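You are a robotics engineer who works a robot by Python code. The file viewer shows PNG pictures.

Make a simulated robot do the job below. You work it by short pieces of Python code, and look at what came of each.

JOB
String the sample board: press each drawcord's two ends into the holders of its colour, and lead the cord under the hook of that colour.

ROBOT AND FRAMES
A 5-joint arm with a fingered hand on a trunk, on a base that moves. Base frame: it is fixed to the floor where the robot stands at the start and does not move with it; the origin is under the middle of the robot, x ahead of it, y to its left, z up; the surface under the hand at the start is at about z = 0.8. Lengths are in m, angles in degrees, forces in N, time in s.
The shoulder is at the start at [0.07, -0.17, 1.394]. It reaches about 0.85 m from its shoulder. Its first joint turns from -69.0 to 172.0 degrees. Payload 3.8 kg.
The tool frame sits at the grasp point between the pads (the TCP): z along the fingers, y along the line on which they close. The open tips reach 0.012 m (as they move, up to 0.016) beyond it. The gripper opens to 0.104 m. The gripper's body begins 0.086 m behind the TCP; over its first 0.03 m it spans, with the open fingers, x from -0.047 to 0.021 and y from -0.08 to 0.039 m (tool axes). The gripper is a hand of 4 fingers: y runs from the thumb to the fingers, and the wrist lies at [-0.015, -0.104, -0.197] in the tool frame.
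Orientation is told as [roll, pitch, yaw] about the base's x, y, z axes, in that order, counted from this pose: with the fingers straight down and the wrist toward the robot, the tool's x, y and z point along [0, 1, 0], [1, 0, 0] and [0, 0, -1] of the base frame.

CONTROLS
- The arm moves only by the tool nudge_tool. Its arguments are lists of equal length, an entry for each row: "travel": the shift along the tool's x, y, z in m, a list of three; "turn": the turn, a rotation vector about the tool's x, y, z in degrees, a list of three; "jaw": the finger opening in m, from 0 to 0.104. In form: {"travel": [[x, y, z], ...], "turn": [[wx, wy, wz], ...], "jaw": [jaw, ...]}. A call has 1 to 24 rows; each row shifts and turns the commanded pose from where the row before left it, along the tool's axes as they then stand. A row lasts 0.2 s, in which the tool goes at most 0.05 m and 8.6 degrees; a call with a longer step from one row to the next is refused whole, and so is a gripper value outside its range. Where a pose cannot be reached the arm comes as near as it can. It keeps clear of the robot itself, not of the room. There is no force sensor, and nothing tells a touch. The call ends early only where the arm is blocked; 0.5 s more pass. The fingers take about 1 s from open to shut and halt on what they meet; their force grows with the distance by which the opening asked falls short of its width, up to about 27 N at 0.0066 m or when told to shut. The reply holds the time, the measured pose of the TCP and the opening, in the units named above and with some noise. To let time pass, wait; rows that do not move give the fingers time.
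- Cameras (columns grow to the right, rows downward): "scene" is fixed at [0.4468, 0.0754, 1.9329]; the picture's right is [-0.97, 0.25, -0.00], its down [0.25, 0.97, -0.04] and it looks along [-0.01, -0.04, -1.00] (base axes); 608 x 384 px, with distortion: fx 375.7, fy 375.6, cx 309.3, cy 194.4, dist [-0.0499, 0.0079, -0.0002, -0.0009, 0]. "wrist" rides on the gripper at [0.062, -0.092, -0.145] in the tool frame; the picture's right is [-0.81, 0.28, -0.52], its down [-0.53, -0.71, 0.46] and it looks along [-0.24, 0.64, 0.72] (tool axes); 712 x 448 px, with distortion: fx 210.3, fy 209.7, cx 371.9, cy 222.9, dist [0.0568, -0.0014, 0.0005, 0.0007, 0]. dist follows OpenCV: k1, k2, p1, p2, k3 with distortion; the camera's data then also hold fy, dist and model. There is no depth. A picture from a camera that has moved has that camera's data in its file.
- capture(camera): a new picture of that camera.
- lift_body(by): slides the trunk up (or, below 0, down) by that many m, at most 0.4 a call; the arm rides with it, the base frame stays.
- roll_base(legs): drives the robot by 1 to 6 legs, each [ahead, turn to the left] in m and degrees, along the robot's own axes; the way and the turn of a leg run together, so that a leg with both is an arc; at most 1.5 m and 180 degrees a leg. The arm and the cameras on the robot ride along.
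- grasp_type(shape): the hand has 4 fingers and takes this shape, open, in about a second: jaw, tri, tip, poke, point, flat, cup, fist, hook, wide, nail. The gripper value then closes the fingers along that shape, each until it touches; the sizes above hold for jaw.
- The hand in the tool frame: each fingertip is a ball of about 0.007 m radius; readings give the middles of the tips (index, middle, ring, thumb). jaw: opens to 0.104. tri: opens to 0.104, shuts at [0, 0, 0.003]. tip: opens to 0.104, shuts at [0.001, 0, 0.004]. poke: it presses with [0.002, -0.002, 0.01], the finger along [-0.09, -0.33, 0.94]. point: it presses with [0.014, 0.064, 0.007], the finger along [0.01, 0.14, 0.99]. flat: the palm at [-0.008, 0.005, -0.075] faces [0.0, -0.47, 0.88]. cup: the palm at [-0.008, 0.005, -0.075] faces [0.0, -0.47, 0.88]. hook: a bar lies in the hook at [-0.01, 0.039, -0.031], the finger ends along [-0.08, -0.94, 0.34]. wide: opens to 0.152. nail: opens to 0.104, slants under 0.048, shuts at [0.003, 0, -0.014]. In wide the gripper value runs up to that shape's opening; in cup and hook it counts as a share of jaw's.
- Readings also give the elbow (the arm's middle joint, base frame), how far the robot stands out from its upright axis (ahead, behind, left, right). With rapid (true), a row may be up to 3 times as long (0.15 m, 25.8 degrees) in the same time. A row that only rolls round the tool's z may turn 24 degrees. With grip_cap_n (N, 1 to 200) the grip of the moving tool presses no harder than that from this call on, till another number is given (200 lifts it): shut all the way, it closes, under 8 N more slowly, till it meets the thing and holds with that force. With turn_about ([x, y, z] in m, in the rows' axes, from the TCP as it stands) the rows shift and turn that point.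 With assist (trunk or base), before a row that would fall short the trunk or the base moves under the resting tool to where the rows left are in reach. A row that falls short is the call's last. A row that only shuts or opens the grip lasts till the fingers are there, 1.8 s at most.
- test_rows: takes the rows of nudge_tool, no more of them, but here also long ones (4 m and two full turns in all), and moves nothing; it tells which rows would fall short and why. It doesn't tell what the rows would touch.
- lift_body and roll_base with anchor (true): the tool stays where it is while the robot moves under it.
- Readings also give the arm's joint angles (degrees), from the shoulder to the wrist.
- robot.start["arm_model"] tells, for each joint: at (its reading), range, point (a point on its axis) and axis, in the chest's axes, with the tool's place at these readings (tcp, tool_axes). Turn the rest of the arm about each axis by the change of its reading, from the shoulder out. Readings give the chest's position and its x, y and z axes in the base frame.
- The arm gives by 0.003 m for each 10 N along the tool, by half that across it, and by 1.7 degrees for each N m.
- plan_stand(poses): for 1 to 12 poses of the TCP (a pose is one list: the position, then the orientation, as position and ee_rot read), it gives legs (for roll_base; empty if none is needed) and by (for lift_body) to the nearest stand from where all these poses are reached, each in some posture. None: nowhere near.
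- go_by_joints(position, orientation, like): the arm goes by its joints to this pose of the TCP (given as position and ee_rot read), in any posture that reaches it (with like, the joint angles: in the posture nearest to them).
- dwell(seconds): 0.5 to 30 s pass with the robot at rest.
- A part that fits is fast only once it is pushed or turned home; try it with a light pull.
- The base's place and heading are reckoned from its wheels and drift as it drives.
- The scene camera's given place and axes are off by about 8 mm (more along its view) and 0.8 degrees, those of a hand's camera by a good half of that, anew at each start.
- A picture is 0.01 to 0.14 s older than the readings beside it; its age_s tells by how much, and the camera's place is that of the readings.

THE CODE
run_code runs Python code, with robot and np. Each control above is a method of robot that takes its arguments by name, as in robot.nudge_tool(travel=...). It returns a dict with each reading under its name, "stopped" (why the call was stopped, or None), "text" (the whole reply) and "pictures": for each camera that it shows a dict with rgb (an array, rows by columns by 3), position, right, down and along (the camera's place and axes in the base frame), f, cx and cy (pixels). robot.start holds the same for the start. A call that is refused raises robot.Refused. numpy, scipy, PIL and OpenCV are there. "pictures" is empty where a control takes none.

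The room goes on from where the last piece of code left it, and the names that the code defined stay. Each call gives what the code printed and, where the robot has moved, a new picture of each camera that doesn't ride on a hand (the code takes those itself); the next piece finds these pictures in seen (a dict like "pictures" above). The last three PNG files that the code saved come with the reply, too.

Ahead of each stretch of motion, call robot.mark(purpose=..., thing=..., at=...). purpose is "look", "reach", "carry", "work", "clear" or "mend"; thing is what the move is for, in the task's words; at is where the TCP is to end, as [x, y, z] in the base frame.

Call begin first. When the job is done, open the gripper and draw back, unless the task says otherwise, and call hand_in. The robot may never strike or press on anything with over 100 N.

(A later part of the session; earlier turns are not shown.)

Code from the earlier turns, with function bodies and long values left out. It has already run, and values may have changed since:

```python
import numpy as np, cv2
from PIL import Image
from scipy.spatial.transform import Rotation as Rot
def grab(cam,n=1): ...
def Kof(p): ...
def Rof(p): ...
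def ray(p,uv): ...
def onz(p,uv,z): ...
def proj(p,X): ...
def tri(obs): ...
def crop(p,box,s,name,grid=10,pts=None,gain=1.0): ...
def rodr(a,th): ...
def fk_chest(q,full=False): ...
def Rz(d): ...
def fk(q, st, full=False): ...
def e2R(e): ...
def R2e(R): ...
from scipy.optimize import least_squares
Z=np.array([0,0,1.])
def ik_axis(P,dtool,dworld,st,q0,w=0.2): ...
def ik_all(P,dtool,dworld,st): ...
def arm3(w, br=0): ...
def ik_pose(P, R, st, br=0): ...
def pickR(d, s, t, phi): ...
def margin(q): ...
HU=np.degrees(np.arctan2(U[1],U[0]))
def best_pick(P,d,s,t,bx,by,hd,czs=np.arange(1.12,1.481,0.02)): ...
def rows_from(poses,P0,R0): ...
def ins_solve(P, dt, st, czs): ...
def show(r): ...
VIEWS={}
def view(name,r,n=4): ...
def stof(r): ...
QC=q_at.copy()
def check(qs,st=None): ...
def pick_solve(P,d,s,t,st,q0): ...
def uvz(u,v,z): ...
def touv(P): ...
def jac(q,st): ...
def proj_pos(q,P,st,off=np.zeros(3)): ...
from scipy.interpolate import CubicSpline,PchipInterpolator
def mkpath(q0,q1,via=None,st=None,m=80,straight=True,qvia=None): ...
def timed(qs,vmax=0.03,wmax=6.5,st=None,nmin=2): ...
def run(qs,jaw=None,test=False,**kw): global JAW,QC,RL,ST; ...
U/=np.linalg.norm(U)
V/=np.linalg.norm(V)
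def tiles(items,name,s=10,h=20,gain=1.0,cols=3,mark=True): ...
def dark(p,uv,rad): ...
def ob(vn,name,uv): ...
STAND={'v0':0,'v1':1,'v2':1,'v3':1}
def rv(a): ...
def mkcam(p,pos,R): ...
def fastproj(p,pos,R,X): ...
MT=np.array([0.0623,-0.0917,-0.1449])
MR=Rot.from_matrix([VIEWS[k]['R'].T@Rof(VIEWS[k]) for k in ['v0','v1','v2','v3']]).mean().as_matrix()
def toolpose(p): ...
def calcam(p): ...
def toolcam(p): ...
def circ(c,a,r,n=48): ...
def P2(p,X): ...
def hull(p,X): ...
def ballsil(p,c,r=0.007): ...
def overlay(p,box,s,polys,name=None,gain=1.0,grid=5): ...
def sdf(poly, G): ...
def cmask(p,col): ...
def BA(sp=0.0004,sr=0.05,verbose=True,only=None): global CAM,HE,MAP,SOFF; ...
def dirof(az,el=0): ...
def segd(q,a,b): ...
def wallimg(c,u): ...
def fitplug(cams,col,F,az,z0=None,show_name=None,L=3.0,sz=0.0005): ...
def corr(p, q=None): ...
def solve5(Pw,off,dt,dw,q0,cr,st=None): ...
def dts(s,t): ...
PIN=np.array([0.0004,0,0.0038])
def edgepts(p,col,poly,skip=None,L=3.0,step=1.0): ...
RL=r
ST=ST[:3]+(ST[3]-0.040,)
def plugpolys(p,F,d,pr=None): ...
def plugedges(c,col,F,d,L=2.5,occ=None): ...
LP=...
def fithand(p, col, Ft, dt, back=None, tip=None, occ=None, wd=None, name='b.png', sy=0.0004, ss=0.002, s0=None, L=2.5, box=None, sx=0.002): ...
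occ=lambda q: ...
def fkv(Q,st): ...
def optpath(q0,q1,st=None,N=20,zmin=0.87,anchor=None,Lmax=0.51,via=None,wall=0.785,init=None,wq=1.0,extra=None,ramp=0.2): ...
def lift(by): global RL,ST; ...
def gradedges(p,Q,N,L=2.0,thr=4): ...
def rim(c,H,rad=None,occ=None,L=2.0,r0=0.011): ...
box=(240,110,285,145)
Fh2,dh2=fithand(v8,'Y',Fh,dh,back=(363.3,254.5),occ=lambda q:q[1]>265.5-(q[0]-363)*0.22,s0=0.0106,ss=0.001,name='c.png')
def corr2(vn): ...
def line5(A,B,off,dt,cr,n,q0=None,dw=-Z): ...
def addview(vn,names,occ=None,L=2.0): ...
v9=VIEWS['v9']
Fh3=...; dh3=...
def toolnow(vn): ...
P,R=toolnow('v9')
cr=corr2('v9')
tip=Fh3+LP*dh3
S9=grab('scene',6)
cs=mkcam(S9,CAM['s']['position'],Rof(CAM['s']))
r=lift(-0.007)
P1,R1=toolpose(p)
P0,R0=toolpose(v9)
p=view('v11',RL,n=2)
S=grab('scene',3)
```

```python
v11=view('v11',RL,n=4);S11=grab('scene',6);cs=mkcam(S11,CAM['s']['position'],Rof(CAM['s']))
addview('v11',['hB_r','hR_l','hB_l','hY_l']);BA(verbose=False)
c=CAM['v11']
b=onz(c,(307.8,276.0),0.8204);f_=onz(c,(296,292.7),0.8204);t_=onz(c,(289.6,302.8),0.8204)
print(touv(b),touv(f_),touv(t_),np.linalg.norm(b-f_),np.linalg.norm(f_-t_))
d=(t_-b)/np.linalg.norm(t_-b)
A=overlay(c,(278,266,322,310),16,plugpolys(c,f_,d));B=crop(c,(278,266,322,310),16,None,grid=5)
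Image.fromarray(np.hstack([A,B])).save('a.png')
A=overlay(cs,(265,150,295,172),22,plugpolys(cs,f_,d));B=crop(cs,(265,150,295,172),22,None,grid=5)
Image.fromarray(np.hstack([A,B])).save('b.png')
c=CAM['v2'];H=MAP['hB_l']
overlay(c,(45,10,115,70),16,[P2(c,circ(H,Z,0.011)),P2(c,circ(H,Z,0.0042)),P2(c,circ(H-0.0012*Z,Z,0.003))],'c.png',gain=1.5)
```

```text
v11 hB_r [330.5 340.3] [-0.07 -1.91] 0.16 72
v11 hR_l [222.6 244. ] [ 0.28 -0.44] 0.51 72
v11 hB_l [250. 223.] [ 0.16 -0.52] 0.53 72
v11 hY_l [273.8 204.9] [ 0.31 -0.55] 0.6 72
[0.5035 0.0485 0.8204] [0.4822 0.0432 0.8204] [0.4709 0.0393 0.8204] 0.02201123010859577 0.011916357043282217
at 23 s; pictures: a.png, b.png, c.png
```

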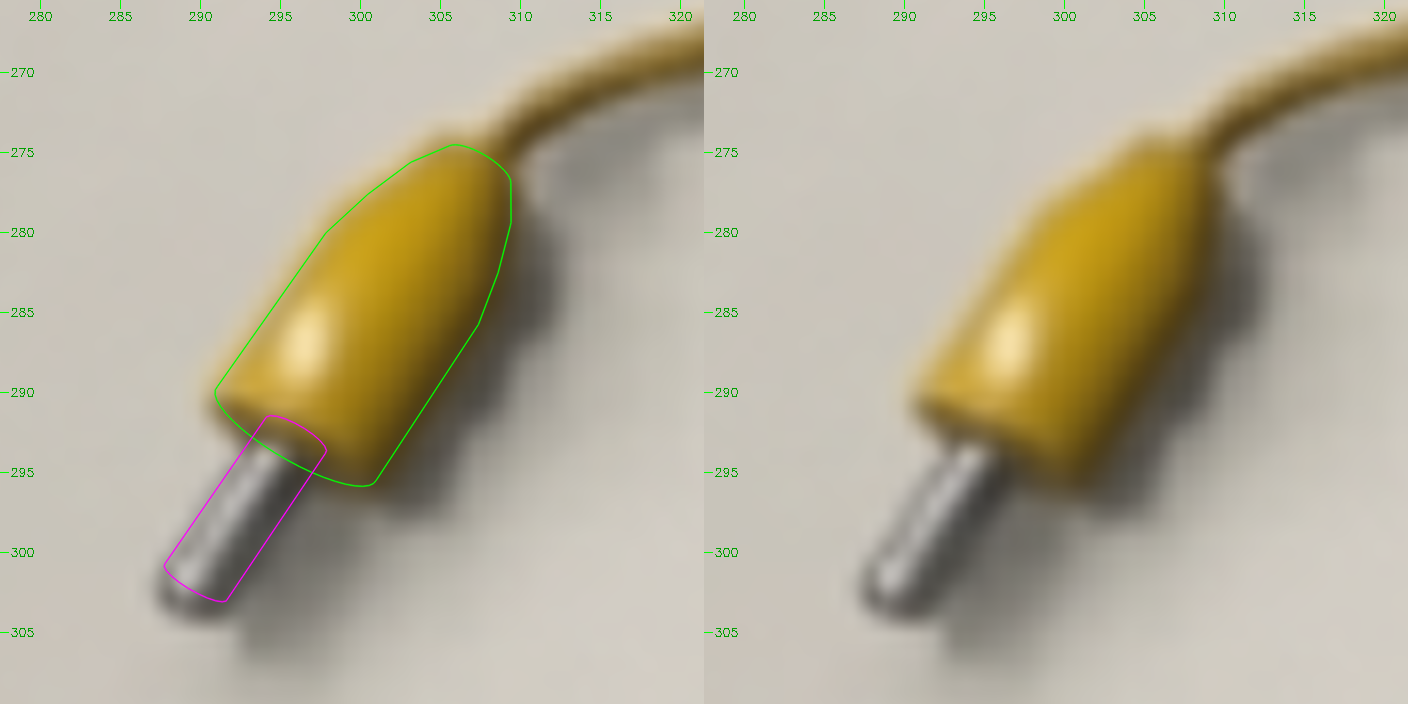

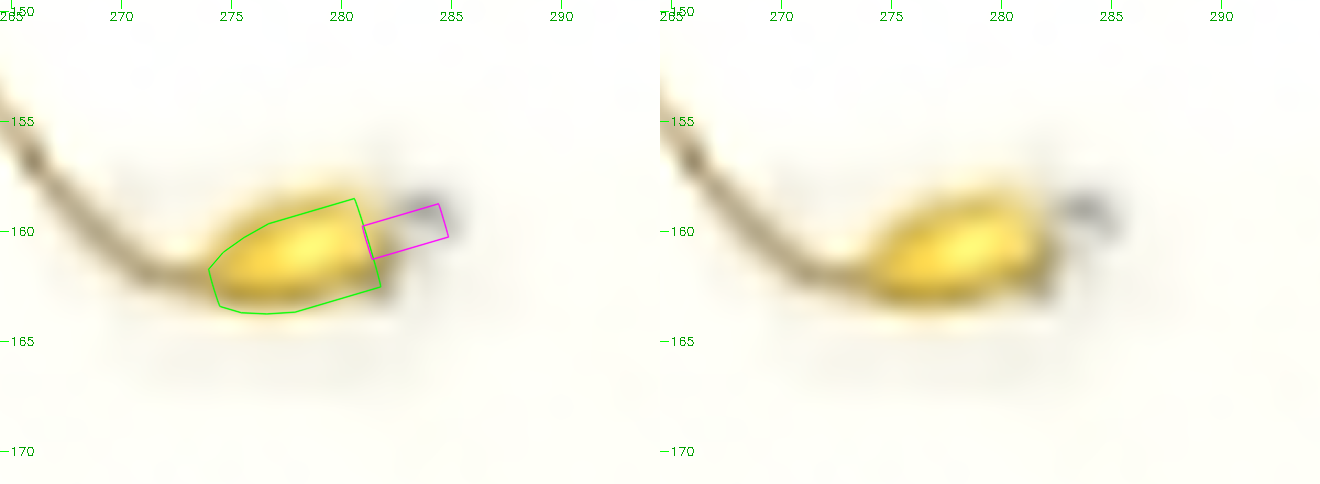

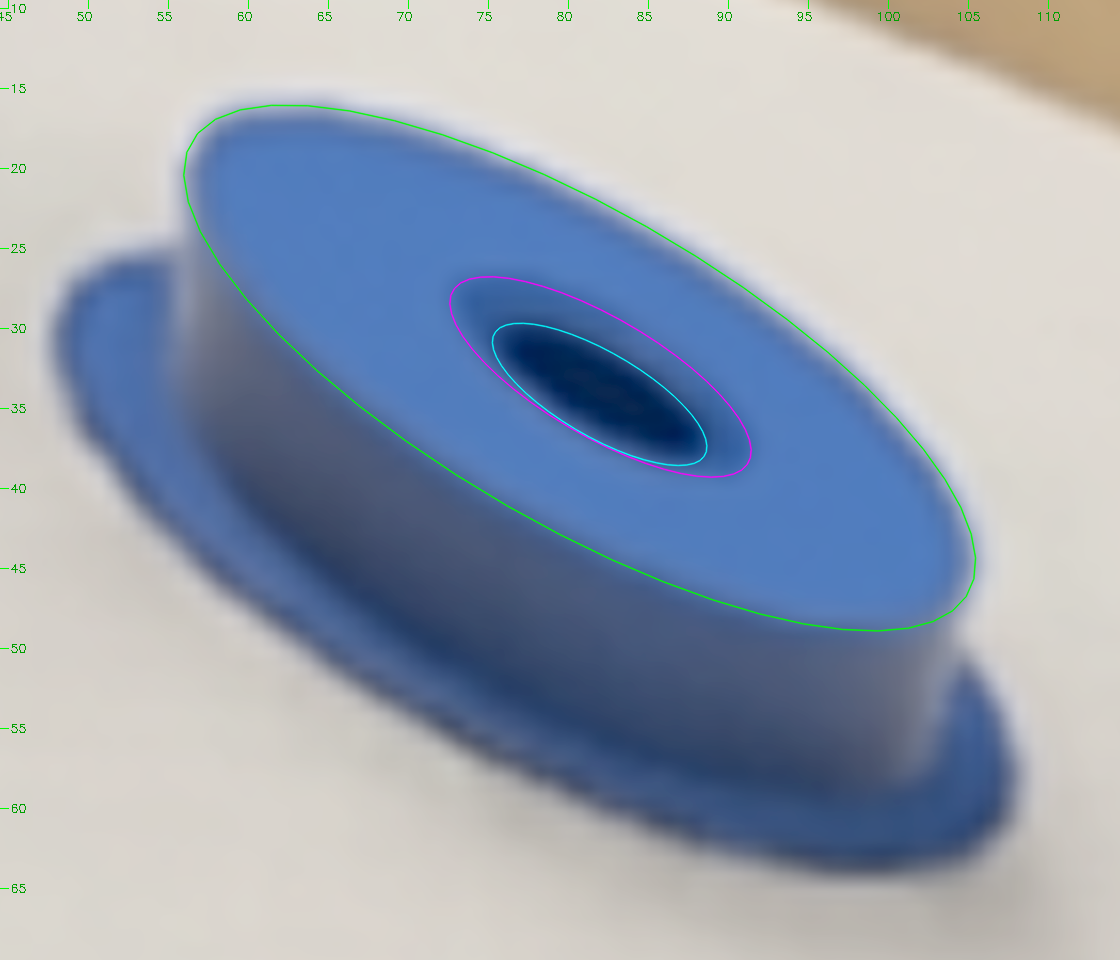

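```python
PS=np.array([0,-0.014,-0.0235]);PR=np.array([0.0065,0.0065,0.0027]);LB=0.0235;LP=0.012;RP=0.0023
fithand(v9,'Y',Fh2,dh2,back=(363.0,254.3),occ=lambda q:q[1]>265.5-(q[0]-363)*0.22,s0=0.0106,ss=0.001,name='c.png')
c=toolcam(v9);T=[]
for t in (40,48):
    d=dts(1,t);T.append(overlay(c,(335,235,395,295),12,plugpolys(c,PIN+0.0095*d,d)))
Image.fromarray(np.hstack(T)).save('c.png')
PY=uvz(0.4915,0.0456,0.8204);dY=dirof(np.radians(196))
vs=np.arange(-0.6,0.21,0.1);czs=np.arange(1.12,1.481,0.02)
for u0 in (0.03,-0.1):
  print('loose yellow, s=+1 t=45, u0',u0,vs.round(1))
  for psi in range(60,181,15):
    row=[]
    for v in vs:
        b=v*V+u0*U; o=best_pick(PY,dY,1,45,b[0],b[1],psi+HU)
        row.append('    .    ' if o is None else '%4.0f/%.2f'%(o[1],o[2]))
    print('%4d'%psi,' '.join(row))
print('from this stand: azimuth of the pin for s=+1, t=46')
azs=np.arange(-60,181,20);print(azs)
for (u,v) in [(0.75,0.41),(0.69,0.42),(0.55,0.45),(0.37,0.38),(0.6,0.2),(0.55,0.05),(0.49,0.045),(0.69,-0.14),(0.55,-0.17),(0.37,-0.17),(0.37,0.1)]:
    row=[]
    for a in azs:
        o=best_pick(uvz(u,v,0.812),dirof(np.radians(a)),1,46,*ST[:3]);row.append('    .    ' if o is None else '%4.0f/%.2f'%(o[1],o[2]))
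    print((u,v),' '.join(row))
```

```text
F [-6.1456 -1.5216 12.2284] d [-0.8284 -0.0343  0.5591] t 34.0 yaw -2.0 tip [-16.0863  -1.9335  18.9375] sd tip [1.0362 1.0581 0.5454] s 11.2 off [ 1.7 -0.4  2.6] rms 0.192 22
loose yellow, s=+1 t=45, u0 0.03 [-0.6 -0.5 -0.4 -0.3 -0.2 -0.1 -0.   0.1  0.2]
  60     .         .         .         .         .      -17/1.12    7/1.16     .         .    
  75     .         .         .         .       -2/1.12   24/1.16   28/1.18     .         .    
  90     .         .         .       -5/1.14   15/1.20   23/1.22     .         .         .    
 105     .         .      -21/1.12     .       24/1.24   26/1.24     .         .         .    
 120     .         .         .        7/1.24     .         .         .         .         .    
 135     .         .         .         .         .         .         .         .         .    
 150     .         .         .         .         .         .         .         .         .    
 165     .         .         .         .         .         .         .         .         .    
 180     .         .         .         .         .         .         .         .         .    
loose yellow, s=+1 t=45, u0 -0.1 [-0.6 -0.5 -0.4 -0.3 -0.2 -0.1 -0.   0.1  0.2]
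  60     .         .         .         .         .         .         .         .         .    
  75     .         .         .         .         .         .         .         .         .    
  90     .         .         .         .         .         .         .         .         .    
 105     .         .         .         .         .         .         .         .         .    
 120     .         .         .         .         .         .         .         .         .    
 135     .         .         .         .         .         .         .         .         .    
 150     .         .         .         .         .         .         .         .         .    
 165     .         .         .         .         .         .         .         .         .    
 180     .         .         .         .         .         .         .         .         .    
from this stand: azimuth of the pin for s=+1, t=46
[-60 -40 -20   0  20  40  60  80 100 120 140 160 180]
(0.75, 0.41)     .         .         .         .         .         .      -16/1.20   -0/1.30     .         .         .         .         .    
(0.69, 0.42)     .         .         .         .         .         .      -21/1.22   -2/1.22   23/1.28     .         .         .         .    
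(0.55, 0.45)     .         .         .         .         .         .         .      -18/1.26    4/1.40     .         .         .         .    
(0.37, 0.38)     .         .         .         .         .         .         .         .      -11/1.48     .         .         .         .    
(0.6, 0.2)     .         .         .         .         .      -19/1.18   -3/1.12  -10/1.48   -0/1.28    2/1.22    1/1.16     .         .    
(0.55, 0.05)     .         .         .      -26/1.22  -20/1.20     .      -29/1.48  -15/1.48   -1/1.44    2/1.34   -8/1.26   23/1.20    2/1.16
(0.49, 0.045)     .         .         .         .         .         .         .      -21/1.48   -1/1.48   -0/1.36    7/1.30   12/1.24   30/1.16
(0.69, -0.14)     .      -10/1.40  -19/1.42  -14/1.36     .      -24/1.44  -17/1.40  -12/1.34   -9/1.26   -6/1.16     .         .         .    
(0.55, -0.17)     .       -2/1.42    2/1.32     .         .         .      -28/1.46  -19/1.42  -14/1.36   -7/1.30     .        7/1.16     .    
(0.37, -0.17)  -16/1.48     .         .         .         .         .         .      -26/1.48  -15/1.44   -4/1.38   24/1.30     .         .    
(0.37, 0.1)     .         .         .         .         .         .         .      -27/1.48   -8/1.48   -3/1.34   -4/1.28   20/1.24     .
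at 23 s; pictures: c.png
```

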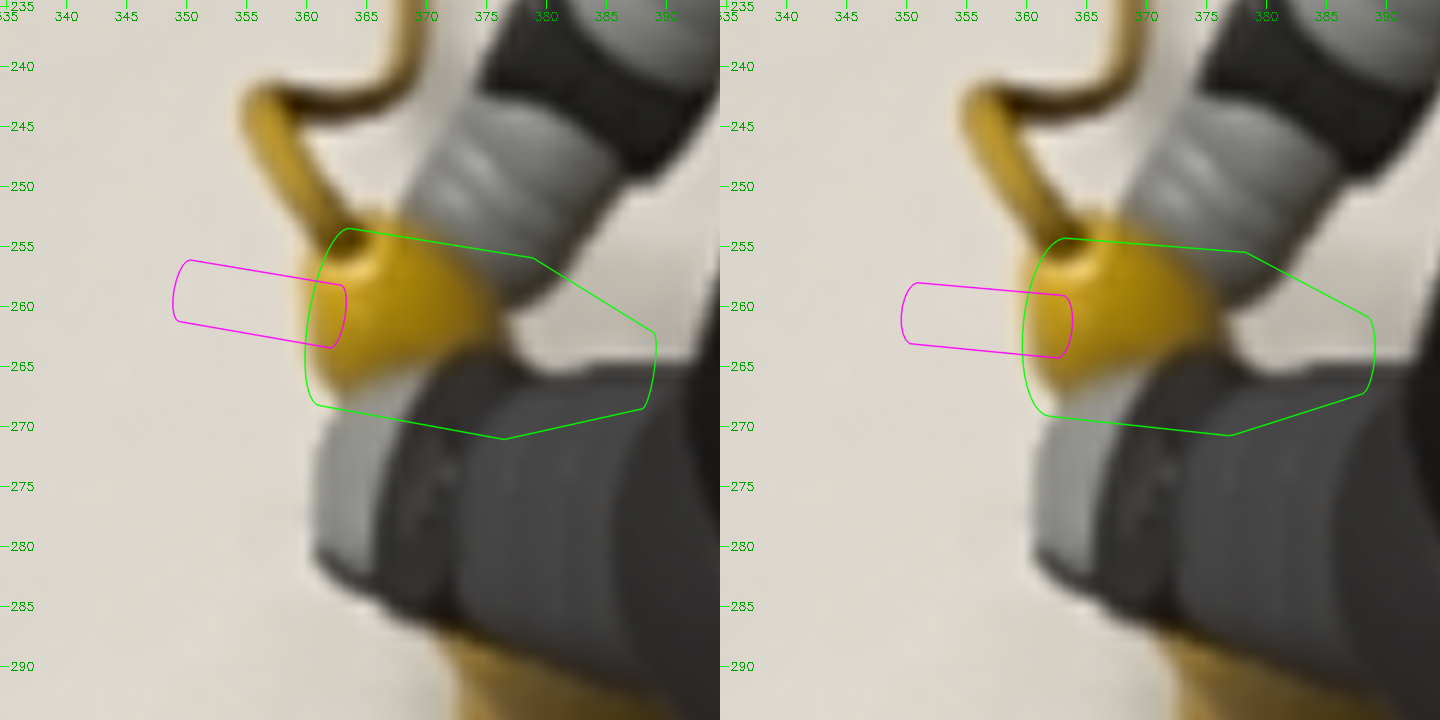

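```python
def all_pick(P,d,s,t,st,czs,pm=20):
    ph=np.arange(-pm,pm+1,1.);R=pickR(d,s,t,ph)[None];out=[]
    for br in (0,1):
        q,res,E=ik_pose(P-(R@PIN),R,(st[0],st[1],st[2],czs[:,None]),br)
        ok=(margin(q)>2)&(q[...,2]>15)&(E[...,2]>0.9)
        cr_=(res[:,:-1]*res[:,1:]<=0)&ok[:,:-1]&ok[:,1:]
        for i,j in zip(*np.nonzero(cr_)): out.append((round(czs[i],3),ph[j],q[i,j].round(0),touv(E[i,j]).round(2)))
    return out
for t in (35,40,45):
    print(t)
    for o in all_pick(PY,dY,1,t,ST,np.arange(1.02,1.3,0.02)): print('  ',o)
for k in ['hY_r','hY_l','hB_r','hB_l','hR_r','hR_l']:
    print(k)
    for o in ins_solve(MAP[k]+0.018*Z,dts(1,46),ST,np.arange(1.16,1.49,0.08)): print('  ins',round(o[0],2),round(o[1]),o[2].round(0),touv(o[3]).round(2))
```

```text
35
40
45
   (np.float64(1.16), np.float64(15.0), array([-58.,  93.,  76.,  81.,  81.]), array([ 0.52, -0.12,  1.15]))
hY_r
  ins 1.24 9 [ -43.   61.  131. -111.   71.] [ 0.42 -0.2   1.1 ]
  ins 1.4 126 [-54.  52.  72.  43. -23.] [ 0.36 -0.24  1.25]
  ins 1.48 105 [-40.  36.  61.  34. -23.] [ 0.31 -0.21  1.25]
hY_l
  ins 1.32 87 [ -0.  19.  97. -44. -33.] [ 0.32 -0.01  1.  ]
  ins 1.4 90 [  1.  16.  79. -27. -38.] [0.31 0.   1.07]
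  ins 1.48 90 [  8.  13.  54.  -8. -41.] [0.31 0.05 1.16]
hB_r
  ins 1.4 129 [-60.  49.  81.  39. -30.] [ 0.34 -0.26  1.26]
  ins 1.48 -57 [  -2.   26.   57. -105.   90.] [ 0.35 -0.04  1.17]
  ins 1.48 108 [-46.  32.  68.  33. -29.] [ 0.27 -0.23  1.26]
hB_l
  ins 1.32 93 [ -7.  14. 105. -45. -40.] [ 0.28 -0.03  0.99]
  ins 1.4 93 [ -5.  11.  88. -29. -43.] [ 0.27 -0.01  1.07]
  ins 1.48 93 [  0.   9.  65. -11. -45.] [0.27 0.02 1.14]
hR_r
  ins 1.32 144 [-60.  70.  65.  61. -20.] [ 0.44 -0.21  1.24]
  ins 1.4 -54 [   9.   36.   50. -106.   77.] [ 0.42 -0.02  1.13]
  ins 1.4 117 [-48.  53.  66.  41. -15.] [ 0.38 -0.23  1.24]
  ins 1.48 99 [-33.  39.  53.  34. -17.] [ 0.33 -0.19  1.24]
hR_l
  ins 1.32 99 [-13.   8. 112. -44. -49.] [ 0.23 -0.04  0.99]
  ins 1.4 99 [-12.   6.  95. -29. -50.] [ 0.22 -0.03  1.06]
  ins 1.48 99 [ -7.   5.  73. -12. -52.] [0.23 0.   1.14]
at 23 s; pictures: none, as the robot has not moved
```

```python
cr=corr2('v11');print(touv(cr[0]),ST,RL['chest position'])
for a in (105,110,115,120,125):
    print(a,all_pick(uvz(0.496,0.062,0.8205),dirof(np.radians(a)),1,46,ST,np.array([ST[3],ST[3]+0.02,ST[3]-0.02])))
IDX=np.array([0.001,0.007,0.004])
q=np.array([-55,55,80,30,80.]);QP=[]
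for v,z in [(0.016,0.845),(0.018,0.823),(0.045,0.823),(0.072,0.823),(0.070,0.845)]:
    q=solve5(uvz(0.480,v,z),IDX,dts(1,40),dirof(np.radians(112)),q,cr);QP.append(q);P,R=fk(q,ST);print(q.round(1),np.degrees(np.arcsin(R[2,1])).round(1),touv(R[:,1]))
```

```text
[-0.0005  0.0025  0.0001] (0.0406, 0.0391, np.float64(45.08507462953572), 1.3969) [0.0405, 0.041, 1.3976]
105 [(np.float64(1.397), np.float64(-10.0), array([-43.,  42.,  81.,  14., 108.]), array([ 0.33, -0.22,  1.19])), (np.float64(1.417), np.float64(-6.0), array([-40.,  38.,  74.,  18., 102.]), array([ 0.32, -0.21,  1.19])), (np.float64(1.377), np.float64(-13.0), array([-47.,  47.,  86.,  11., 115.]), array([ 0.35, -0.23,  1.2 ]))]
110 [(np.float64(1.397), np.float64(-4.0), array([-42.,  41.,  77.,  20., 101.]), array([ 0.33, -0.22,  1.19])), (np.float64(1.417), np.float64(0.0), array([-38.,  37.,  70.,  25.,  95.]), array([ 0.32, -0.2 ,  1.18])), (np.float64(1.377), np.float64(-9.0), array([-46.,  47.,  83.,  16., 109.]), array([ 0.35, -0.23,  1.19]))]
115 [(np.float64(1.397), np.float64(2.0), array([-40.,  40.,  73.,  28.,  94.]), array([ 0.33, -0.21,  1.18])), (np.float64(1.417), np.float64(7.0), array([-35.,  36.,  64.,  35.,  87.]), array([ 0.31, -0.19,  1.18])), (np.float64(1.377), np.float64(-3.0), array([-45.,  45.,  80.,  22., 101.]), array([ 0.35, -0.23,  1.19]))]
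120 [(np.float64(1.397), np.float64(11.0), array([-37.,  38.,  65.,  39.,  84.]), array([ 0.32, -0.2 ,  1.17])), (np.float64(1.377), np.float64(4.0), array([-42.,  44.,  75.,  30.,  93.]), array([ 0.34, -0.22,  1.18]))]
125 [(np.float64(1.377), np.float64(15.0), array([-38.,  40.,  66.,  44.,  82.]), array([ 0.33, -0.21,  1.16]))]
[-56.3  54.2  88.   12.9 113.3] -16.0 [ 0.892   0.3584 -0.2754]
[-51.3  47.   82.7  15.7 103.8] -10.0 [ 0.9136  0.3675 -0.1741]
[-48.8  45.   85.   12.2 100.8] -7.6 [ 0.9196  0.3701 -0.1321]
[-46.   42.6  86.8   9.1  97.3] -4.9 [ 0.9242  0.3721 -0.0857]
[-50.3  49.   92.6   5.3 105.7] -9.6 [ 0.9148  0.368  -0.1662]
at 23 s; pictures: none, as the robot has not moved
```

```python
q=np.array([-55,55,80,15,110.]);QP=[]
for u,v,z in [(0.481,0.012,0.848),(0.480,0.020,0.8225),(0.480,0.046,0.8225),(0.481,0.072,0.8225),(0.478,0.066,0.852)]:
    q=solve5(uvz(u,v,z),IDX,dts(1,40),dirof(np.radians(115)),q,cr);QP.append(q)
PA=optpath(QC,QP[0],zmin=0.845,N=12);print(check(PA[::8]))
down=mkpath(QP[0],QP[1],m=8)
push=np.vstack([mkpath(QP[1],QP[2],m=8),mkpath(QP[2],QP[3],m=8)[1:]])
up=mkpath(QP[3],QP[4],m=8)
qs=np.vstack([timed(PA,vmax=0.025,wmax=7.5),timed(down,vmax=0.012)]);print(len(qs),run(qs,test=True))
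robot.mark(purpose='mend',thing='yellow drawcord end',at=fk(QP[4],ST)[0].tolist())
r=run(qs)
if not r['stopped']:
    p=view('v12',r,n=2);STAND['v12']=1;crop(p,(260,170,460,350),5,'a.png')
    P,R=toolpose(p);print([touv(P+R@np.array(r['fingertips'][j])) for j in (0,3)])
```

```text
[[ 0.5374 -0.0545  0.8473  0.6043  0.8416  0.3475  1.1592  0.4948  0.9283]
 [ 0.5289 -0.0442  0.8503  0.5986  0.8444  0.3463  1.1767  0.4987  0.9406]
 [ 0.5199 -0.0339  0.8524  0.5916  0.8462  0.3483  1.1958  0.5001  0.955 ]
 [ 0.5101 -0.0238  0.8537  0.5834  0.8471  0.3535  1.2155  0.4991  0.9708]
 [ 0.4997 -0.0139  0.8542  0.5742  0.8467  0.3611  1.2348  0.4955  0.987 ]
 [ 0.4888 -0.0046  0.8537  0.5639  0.8442  0.3699  1.2521  0.4885  1.0025]
 [ 0.4774  0.0039  0.8521  0.5526  0.8409  0.3774  1.2656  0.4768  1.0162]]
12 every row is in reach
t 25.8 pos [0.4649, -0.1069, 0.8266] rot [39.7, 7.3, 10.2] w 0.0 stopped None
  q [-50.4, 46.3, 0.0, 81.2, 0.0, 18.6, 99.8] base [0.0417, 0.0451, 45.2] chest [0.0413, 0.0416, 1.3975] [0.7061, 0.7081, 0.0001] tips [0.0024, 0.0028, 0.004] [-0.001, -0.0046, 0.003]
  dq [-0.2  0.1  0.3 -0.2  0.3] dP uvz mm [0.9 1.9 0.9] dR [-0.1  0.3 -0.1]
[array([0.4764, 0.0196, 0.8238]), array([0.471 , 0.0135, 0.8233])]
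at 26 s; pictures: scene, a.png
```

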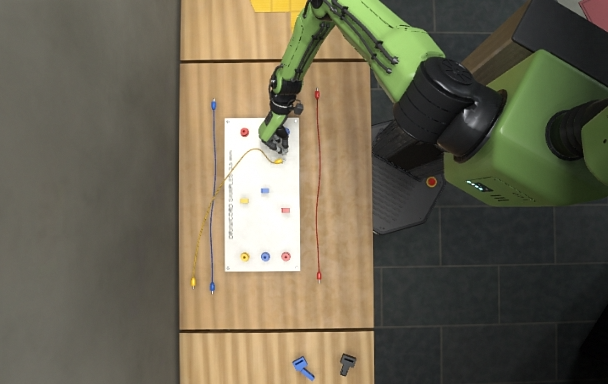

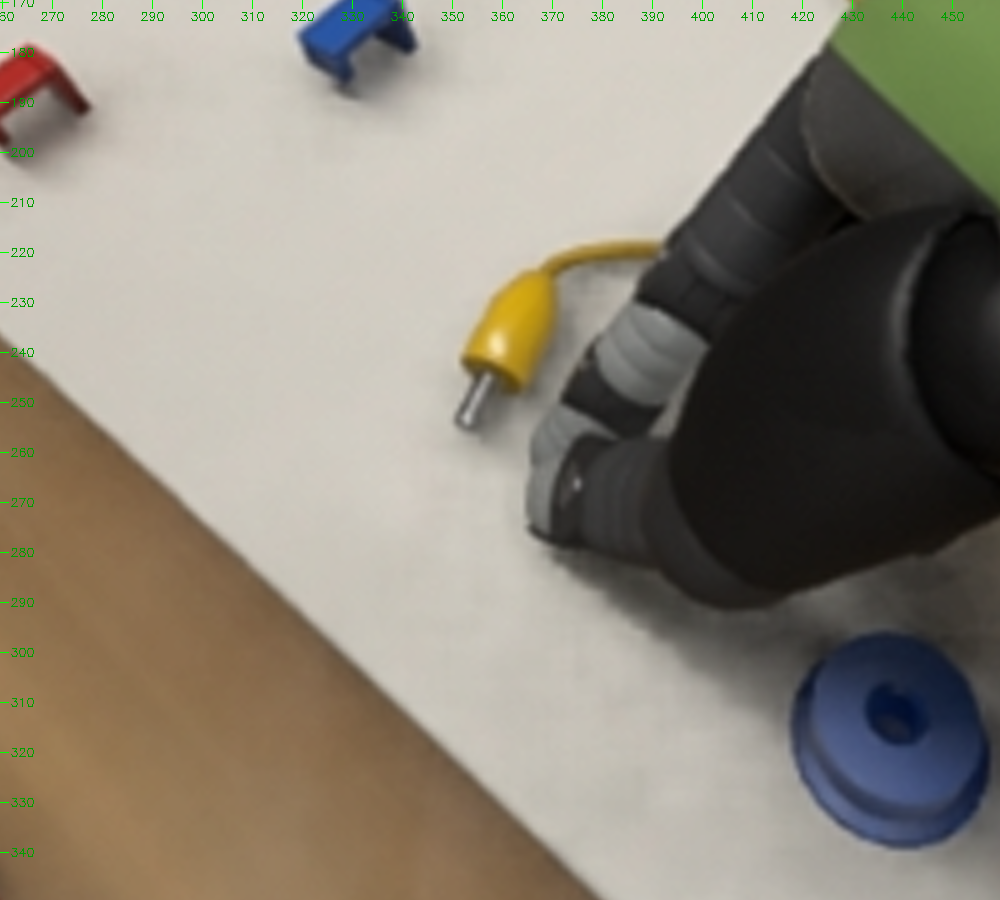

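```python
cr=corr(VIEWS['v12']);IDX=np.array([0.0024,0.0028,0.004])
q=QC;QP=[QC]
for u,v,z in [(0.476,0.036,0.8225),(0.477,0.054,0.8225),(0.481,0.072,0.8225)]:
    q=solve5(uvz(u,v,z),IDX,dts(1,40),dirof(np.radians(115)),q,cr);QP.append(q)
push=CubicSpline(np.linspace(0,1,4),QP)(np.linspace(0,1,25))
robot.mark(purpose='mend',thing='yellow drawcord end',at=fk(q,ST)[0].tolist())
r=run(timed(push,vmax=0.009))
p=view('v13',r,n=2);STAND['v13']=1;crop(p,(260,170,460,350),5,'a.png')
S=grab('scene',3);crop(S,(225,115,305,200),12,'b.png',grid=5)
```

```text
t 27.8 pos [0.4815, -0.0557, 0.825] rot [39.7, 1.4, 10.7] w 0.0 stopped None
  q [-44.9, 42.2, 0.0, 84.1, 0.0, 13.6, 92.9] base [0.0417, 0.0451, 45.2] chest [0.0399, 0.0412, 1.3974] [0.7062, 0.7081, 0.0008] tips [0.0024, 0.0028, 0.004] [-0.0003, -0.0047, 0.0038]
  dq [-0.3  0.3  0.5 -0.3  0. ] dP uvz mm [-0.4  3.3  0.8] dR [-0.1  0.1  0.2]
at 28 s; pictures: scene, a.png, b.png
```

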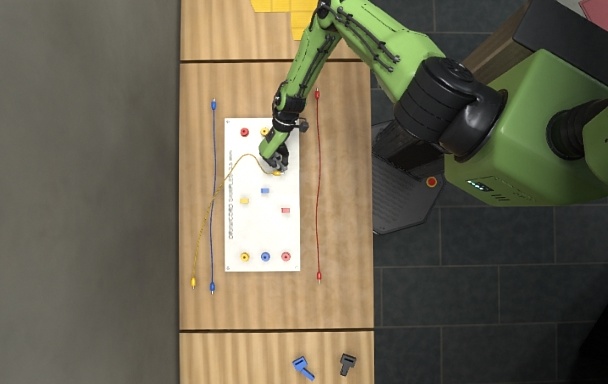

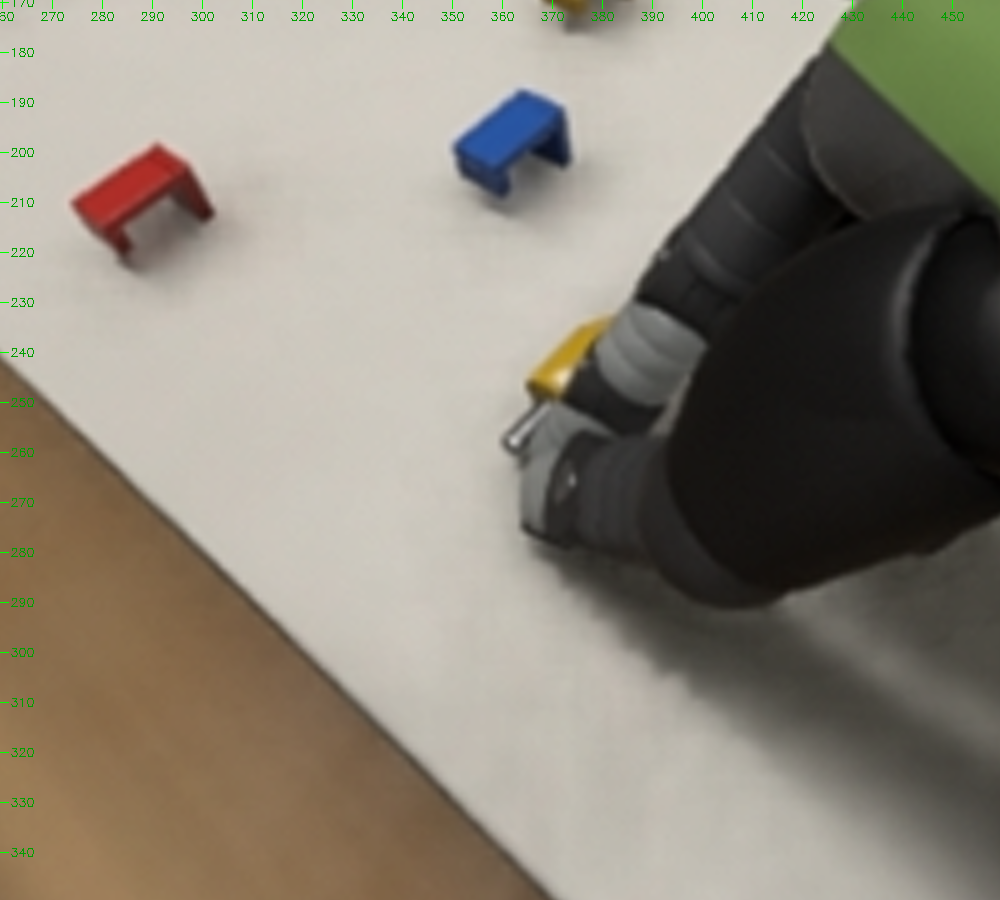

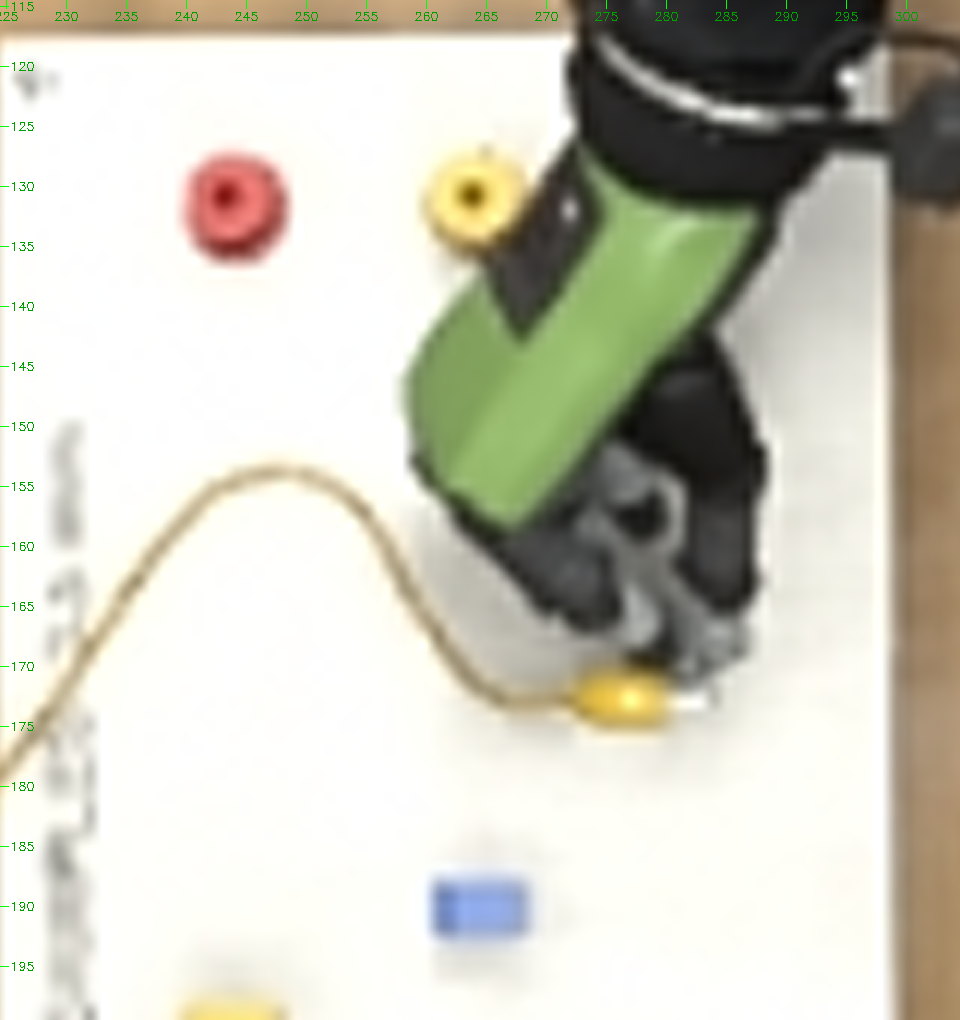

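```python
v13=VIEWS['v13'];S13=grab('scene',6)
def scam(S): return mkcam(S,CAM['s']['position'],Rof(CAM['s']))
c=calcam(v13);cs=scam(S13)
tp=onz(c,(361.5,258.7),0.8205);print(touv(tp),touv(onz(cs,(284,173),0.8205)),touv(onz(cs,(272,172.8),0.8205)),touv(onz(c,(369,248.3),0.8205)))
PY=uvz(0.4965,0.0825,0.8205)
for t in range(-40,31,10): print(t,all_pick(PY,dirof(np.radians(180)),1,t,ST,np.array([ST[3],ST[3]-0.04,ST[3]-0.08]),25))
for a in (110,115,120,125):
  for t in (20,30,40,46): print(a,t,all_pick(uvz(0.495,0.075,0.8205),dirof(np.radians(a)),1,t,ST,np.array([ST[3]]),25))
```

```text
[0.4759 0.0811 0.8205] [0.4741 0.0812 0.8205] [0.5106 0.0802 0.8205] [0.4885 0.0831 0.8205]
-40 []
-30 [(np.float64(1.397), np.float64(-4.0), array([-42.,  38., 103., -19.,  -5.]), array([ 0.31, -0.22,  1.18])), (np.float64(1.357), np.float64(-9.0), array([-45.,  45., 113., -32.,  -0.]), array([ 0.34, -0.23,  1.16])), (np.float64(1.317), np.float64(-12.0), array([-48.,  54., 122., -41.,   8.]), array([ 0.38, -0.23,  1.16]))]
-20 [(np.float64(1.397), np.float64(21.0), array([-42.,  40.,  85.,  22.,  11.]), array([ 0.32, -0.22,  1.18])), (np.float64(1.357), np.float64(3.0), array([-49.,  53., 107., -11.,  18.]), array([ 0.37, -0.23,  1.2 ])), (np.float64(1.317), np.float64(-6.0), array([-54.,  66., 118., -27.,  29.]), array([ 0.43, -0.21,  1.21]))]
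-10 [(np.float64(1.357), np.float64(21.0), array([-48.,  51.,  91.,  22.,  27.]), array([ 0.37, -0.23,  1.19])), (np.float64(1.317), np.float64(-3.0), array([-58.,  75., 113., -14.,  44.]), array([ 0.46, -0.19,  1.25]))]
0 [(np.float64(1.317), np.float64(3.0), array([-58.,  77., 105.,   5.,  52.]), array([ 0.47, -0.19,  1.25]))]
10 []
20 []
30 []
110 20 [(np.float64(1.397), np.float64(-4.0), array([-44.,  44.,  99., -21.,  88.]), array([ 0.34, -0.22,  1.2 ]))]
110 30 [(np.float64(1.397), np.float64(-5.0), array([-44.,  44.,  93.,  -7.,  95.]), array([ 0.34, -0.23,  1.2 ]))]
110 40 [(np.float64(1.397), np.float64(-4.0), array([-43.,  42.,  84.,   9.,  98.]), array([ 0.33, -0.22,  1.19]))]
110 46 [(np.float64(1.397), np.float64(-3.0), array([-41.,  40.,  78.,  18.,  99.]), array([ 0.33, -0.22,  1.18]))]
115 20 [(np.float64(1.397), np.float64(-2.0), array([-44.,  44.,  98., -16.,  84.]), array([ 0.34, -0.22,  1.2 ]))]
115 30 [(np.float64(1.397), np.float64(-1.0), array([-44.,  44.,  90.,  -1.,  89.]), array([ 0.34, -0.22,  1.2 ]))]
115 40 [(np.float64(1.397), np.float64(1.0), array([-42.,  42.,  81.,  16.,  92.]), array([ 0.33, -0.22,  1.19]))]
115 46 [(np.float64(1.397), np.float64(3.0), array([-39.,  39.,  74.,  26.,  92.]), array([ 0.32, -0.21,  1.17]))]
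120 20 [(np.float64(1.397), np.float64(0.0), array([-44.,  45.,  96., -11.,  80.]), array([ 0.34, -0.22,  1.2 ]))]
120 30 [(np.float64(1.397), np.float64(2.0), array([-44.,  44.,  88.,   5.,  84.]), array([ 0.34, -0.22,  1.2 ]))]
120 40 [(np.float64(1.397), np.float64(7.0), array([-40.,  40.,  76.,  24.,  85.]), array([ 0.33, -0.21,  1.18]))]
120 46 [(np.float64(1.397), np.float64(12.0), array([-36.,  37.,  66.,  38.,  83.]), array([ 0.32, -0.2 ,  1.16]))]
125 20 [(np.float64(1.397), np.float64(3.0), array([-44.,  45.,  94.,  -5.,  75.]), array([ 0.34, -0.23,  1.2 ]))]
125 30 [(np.float64(1.397), np.float64(7.0), array([-43.,  43.,  84.,  13.,  78.]), array([ 0.34, -0.22,  1.19]))]
125 40 [(np.float64(1.397), np.float64(15.0), array([-37.,  38.,  69.,  35.,  77.]), array([ 0.32, -0.2 ,  1.17]))]
125 46 []
at 28 s; pictures: none, as the robot has not moved
```

```python
cr=corr(v13);dY=dirof(np.radians(179));G=uvz(0.4965,0.0815,0.8207)
q1=solve5(G,PIN,dts(1,-28),dY,np.array([-42,38,103,-15,-3.]),cr);print(q1,np.degrees(np.arcsin(fk(q1,ST)[1][2,1])))
q1h=solve5(G+0.024*Z,PIN,dts(1,-25),dY,q1,cr)
qa=proj_pos(QC,fk(QC,ST)[0]+0.022*Z-0.008*V,ST)
PA=np.vstack([mkpath(QC,qa,m=8),optpath(qa,q1h,zmin=0.842,N=12)[1:]]);print(check(PA[::8]))
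qs=timed(PA,vmax=0.02,wmax=8);print(len(qs),run(qs,test=True))
for t in (-10,0,10): 
    q=solve5(uvz(0.488,0.092,0.826),PIN,dts(1,t),dirof(np.radians(113)),np.array([-44,44,100,-40,70.]),cr);print(t,q.round(0),np.degrees(np.arcsin(fk(q,ST)[1][2,1])))
robot.mark(purpose='mend',thing='yellow drawcord end',at=fk(q1,ST)[0].tolist())
n=len(qs);r=run(qs,jaw=[0,0,0]+list(np.linspace(0.008,0.028,4))+[0.028]*(n-7))
p=view('v14',r,n=3);STAND['v14']=1;crop(p,(260,170,460,350),5,'a.png')
```

```text
[-42.7195  39.117  101.0571 -14.6075  -0.5789] -0.6781754526187668
[[0.4804 0.064  0.8242 0.5513 0.8157 0.3276 1.1962 0.447  0.9684]
 [0.4804 0.056  0.8462 0.557  0.8377 0.351  1.2229 0.4645 0.9909]
 [0.4831 0.0633 0.8507 0.5605 0.8411 0.3633 1.233  0.4687 1.0067]
 [0.4859 0.0695 0.8531 0.5571 0.8427 0.3706 1.2387 0.4671 1.0189]
 [0.4887 0.0742 0.8538 0.5484 0.843  0.3725 1.2397 0.4607 1.0276]
 [0.4915 0.0775 0.8535 0.5364 0.8427 0.3688 1.2357 0.4507 1.0329]
 [0.4941 0.0791 0.8514 0.5232 0.8409 0.3591 1.2263 0.4381 1.0344]
 [0.4965 0.0792 0.8467 0.5105 0.8368 0.3438 1.2112 0.4245 1.0318]]
14 every row is in reach
-10 [-29.  32. 108. -65.  52.] -9.326772781279423
0 [-36.  36. 108. -51.  64.] -4.625071735512662
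10 [-40.  40. 105. -36.  75.] -2.5251379583612765
t 31.1 pos [0.5007, -0.0457, 0.8471] rot [-24.9, 0.1, 74.0] w 0.0263 stopped None
  q [-46.3, 45.6, 0.0, 105.9, 0.0, -16.3, 8.0] base [0.0417, 0.0451, 45.2] chest [0.0413, 0.0423, 1.3976] [0.7061, 0.7081, 0.0001] tips [0.0, 0.0197, 0.0043] [-0.0002, -0.0217, 0.0029]
  dq [-0.1  0.   0.2 -0.4 -0. ] dP uvz mm [-0.4  2.6  0.4] dR [-0.1  0.1 -0.1]
at 31 s; pictures: scene, a.png
```

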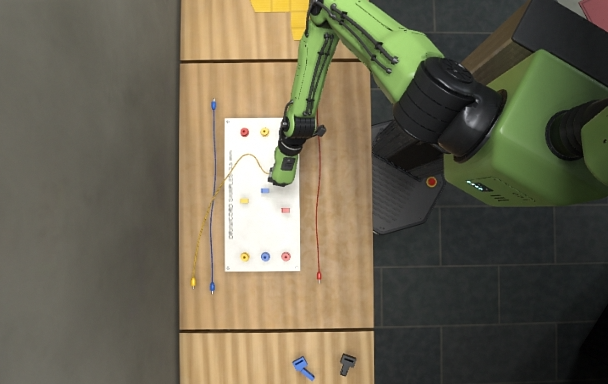

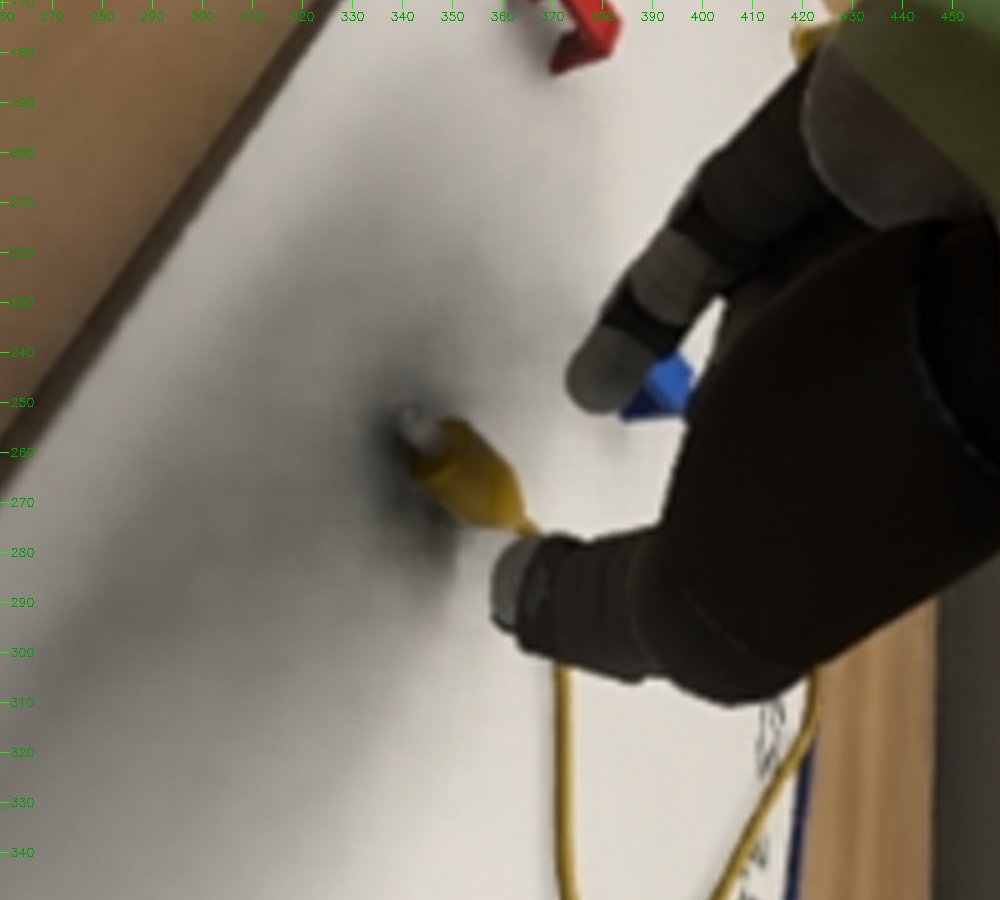

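```python
v14=VIEWS['v14'];ZB=0.8139;ZT=0.8015
def fitlying(cams,col,F,az,z,pts=(),name='b.png',occ=None,sz=0.0004,L=2.5,gain=1.5):
    # pts: (camera, 'tip'|'back', pixel)
    x=np.r_[F[:2],z,az]
    for it in range(4):
        E=[plugedges(c,col,x[:3],dirof(x[3]),L,occ if i==0 else None) for i,c in enumerate(cams)]
        def f(x):
            d=dirof(x[3]);o=[sdf(plugpolys(c,x[:3],d)[0],e)/0.6 for c,e in zip(cams,E) if len(e)]+[[(x[2]-z)/sz]]
            for c,k,uv in pts:o.append((P2(c,x[:3]+d*(LP-0.001 if k=='tip' else -LB))-uv)/0.4)
            return np.concatenate(o)
        s=least_squares(f,x,x_scale=0.001,loss='soft_l1');x=s.x
    d=dirof(x[3]);print('plug F',touv(x[:3]),'az',np.degrees(x[3]).round(1),'rms',(np.std(s.fun)*0.6).round(2),[len(e) for e in E])
    T=[]
    for c in cams[:2]:
        X,Y=P2(c,x[:3]-0.006*d).round().astype(int);T.append(overlay(c,(X-28,Y-28,X+28,Y+28),12,plugpolys(c,x[:3],d),gain=gain))
    Image.fromarray(np.hstack(T)).save(name)
    return x[:3],x[3]
c=calcam(v14)
Fp,azp=fitlying([c],'Y',uvz(0.4875,0.0815,0.8204),np.radians(179),ZB+0.0065,pts=[(c,'tip',(342,253)),(c,'back',(363.6,273.7))],gain=2)
```

```text
plug F [0.4896 0.0814 0.8206] az 180.5 rms 0.44 [49]
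at 31 s; pictures: b.png
```

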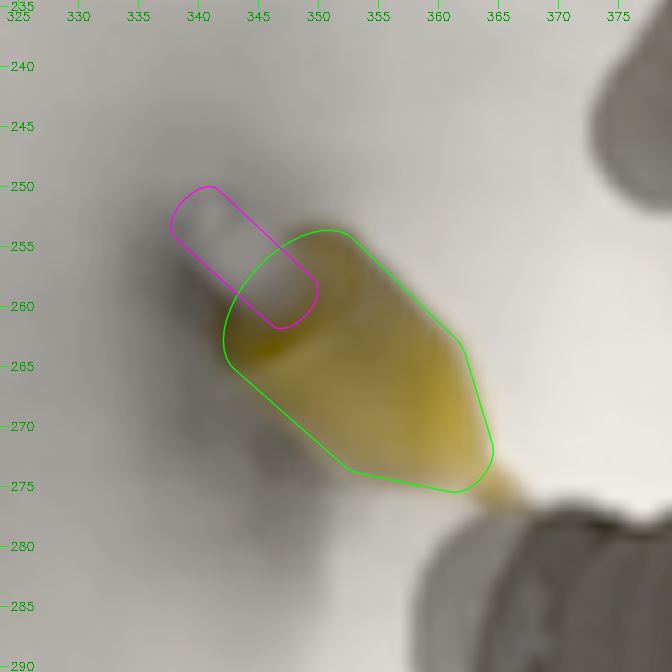

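```python
PIN=np.array([0.0002,-0.0007,0.0036])
cr=corr(v14);dY=dirof(azp);G=Fp-0.008*dY;G[2]=0.8203
q1=solve5(G,PIN,dts(1,-28),dY,q1,cr);print(q1,np.degrees(np.arcsin(fk(q1,ST)[1][2,1])))
qs=timed(mkpath(QC,q1,m=12),vmax=0.009);n=len(qs)
r=run(np.vstack([qs,[q1,q1]]),jaw=[0.028]*n+[0,0],grip_cap_n=6)
p=view('v15',r,n=3);STAND['v15']=1;P,R=toolpose(p);print([touv(P+R@np.array(r['fingertips'][j])) for j in (0,3)])
c=calcam(p);b_=(340,230,400,300)
Image.fromarray(np.hstack([overlay(c,b_,12,plugpolys(c,Fp,dY),gain=2),crop(c,b_,12,None,gain=2,grid=5)])).save('a.png')
```

```text
[-43.4656  39.8354  99.9489 -10.2845  -0.4947] 1.2916563138578003
t 32.8 pos [0.501, -0.0397, 0.8265] rot [-28.3, -1.6, 76.4] w 0.0067 stopped None
  q [-43.3, 39.7, 0.0, 100.5, 0.0, -10.4, -0.8] base [0.0417, 0.0451, 45.2] chest [0.042, 0.0419, 1.3962] [0.706, 0.7082, 0.0003] tips [-0.0005, 0.0137, 0.0044] [-0.001, -0.013, 0.0033]
  dq [ 0.2 -0.1  0.6 -0.1 -0.3] dP uvz mm [-0.8  8.   2.5] dR [ 0.2 -0.3  0.3]
[array([0.4956, 0.1011, 0.8234]), array([0.496 , 0.0744, 0.8239])]
at 33 s; pictures: scene, a.png
```

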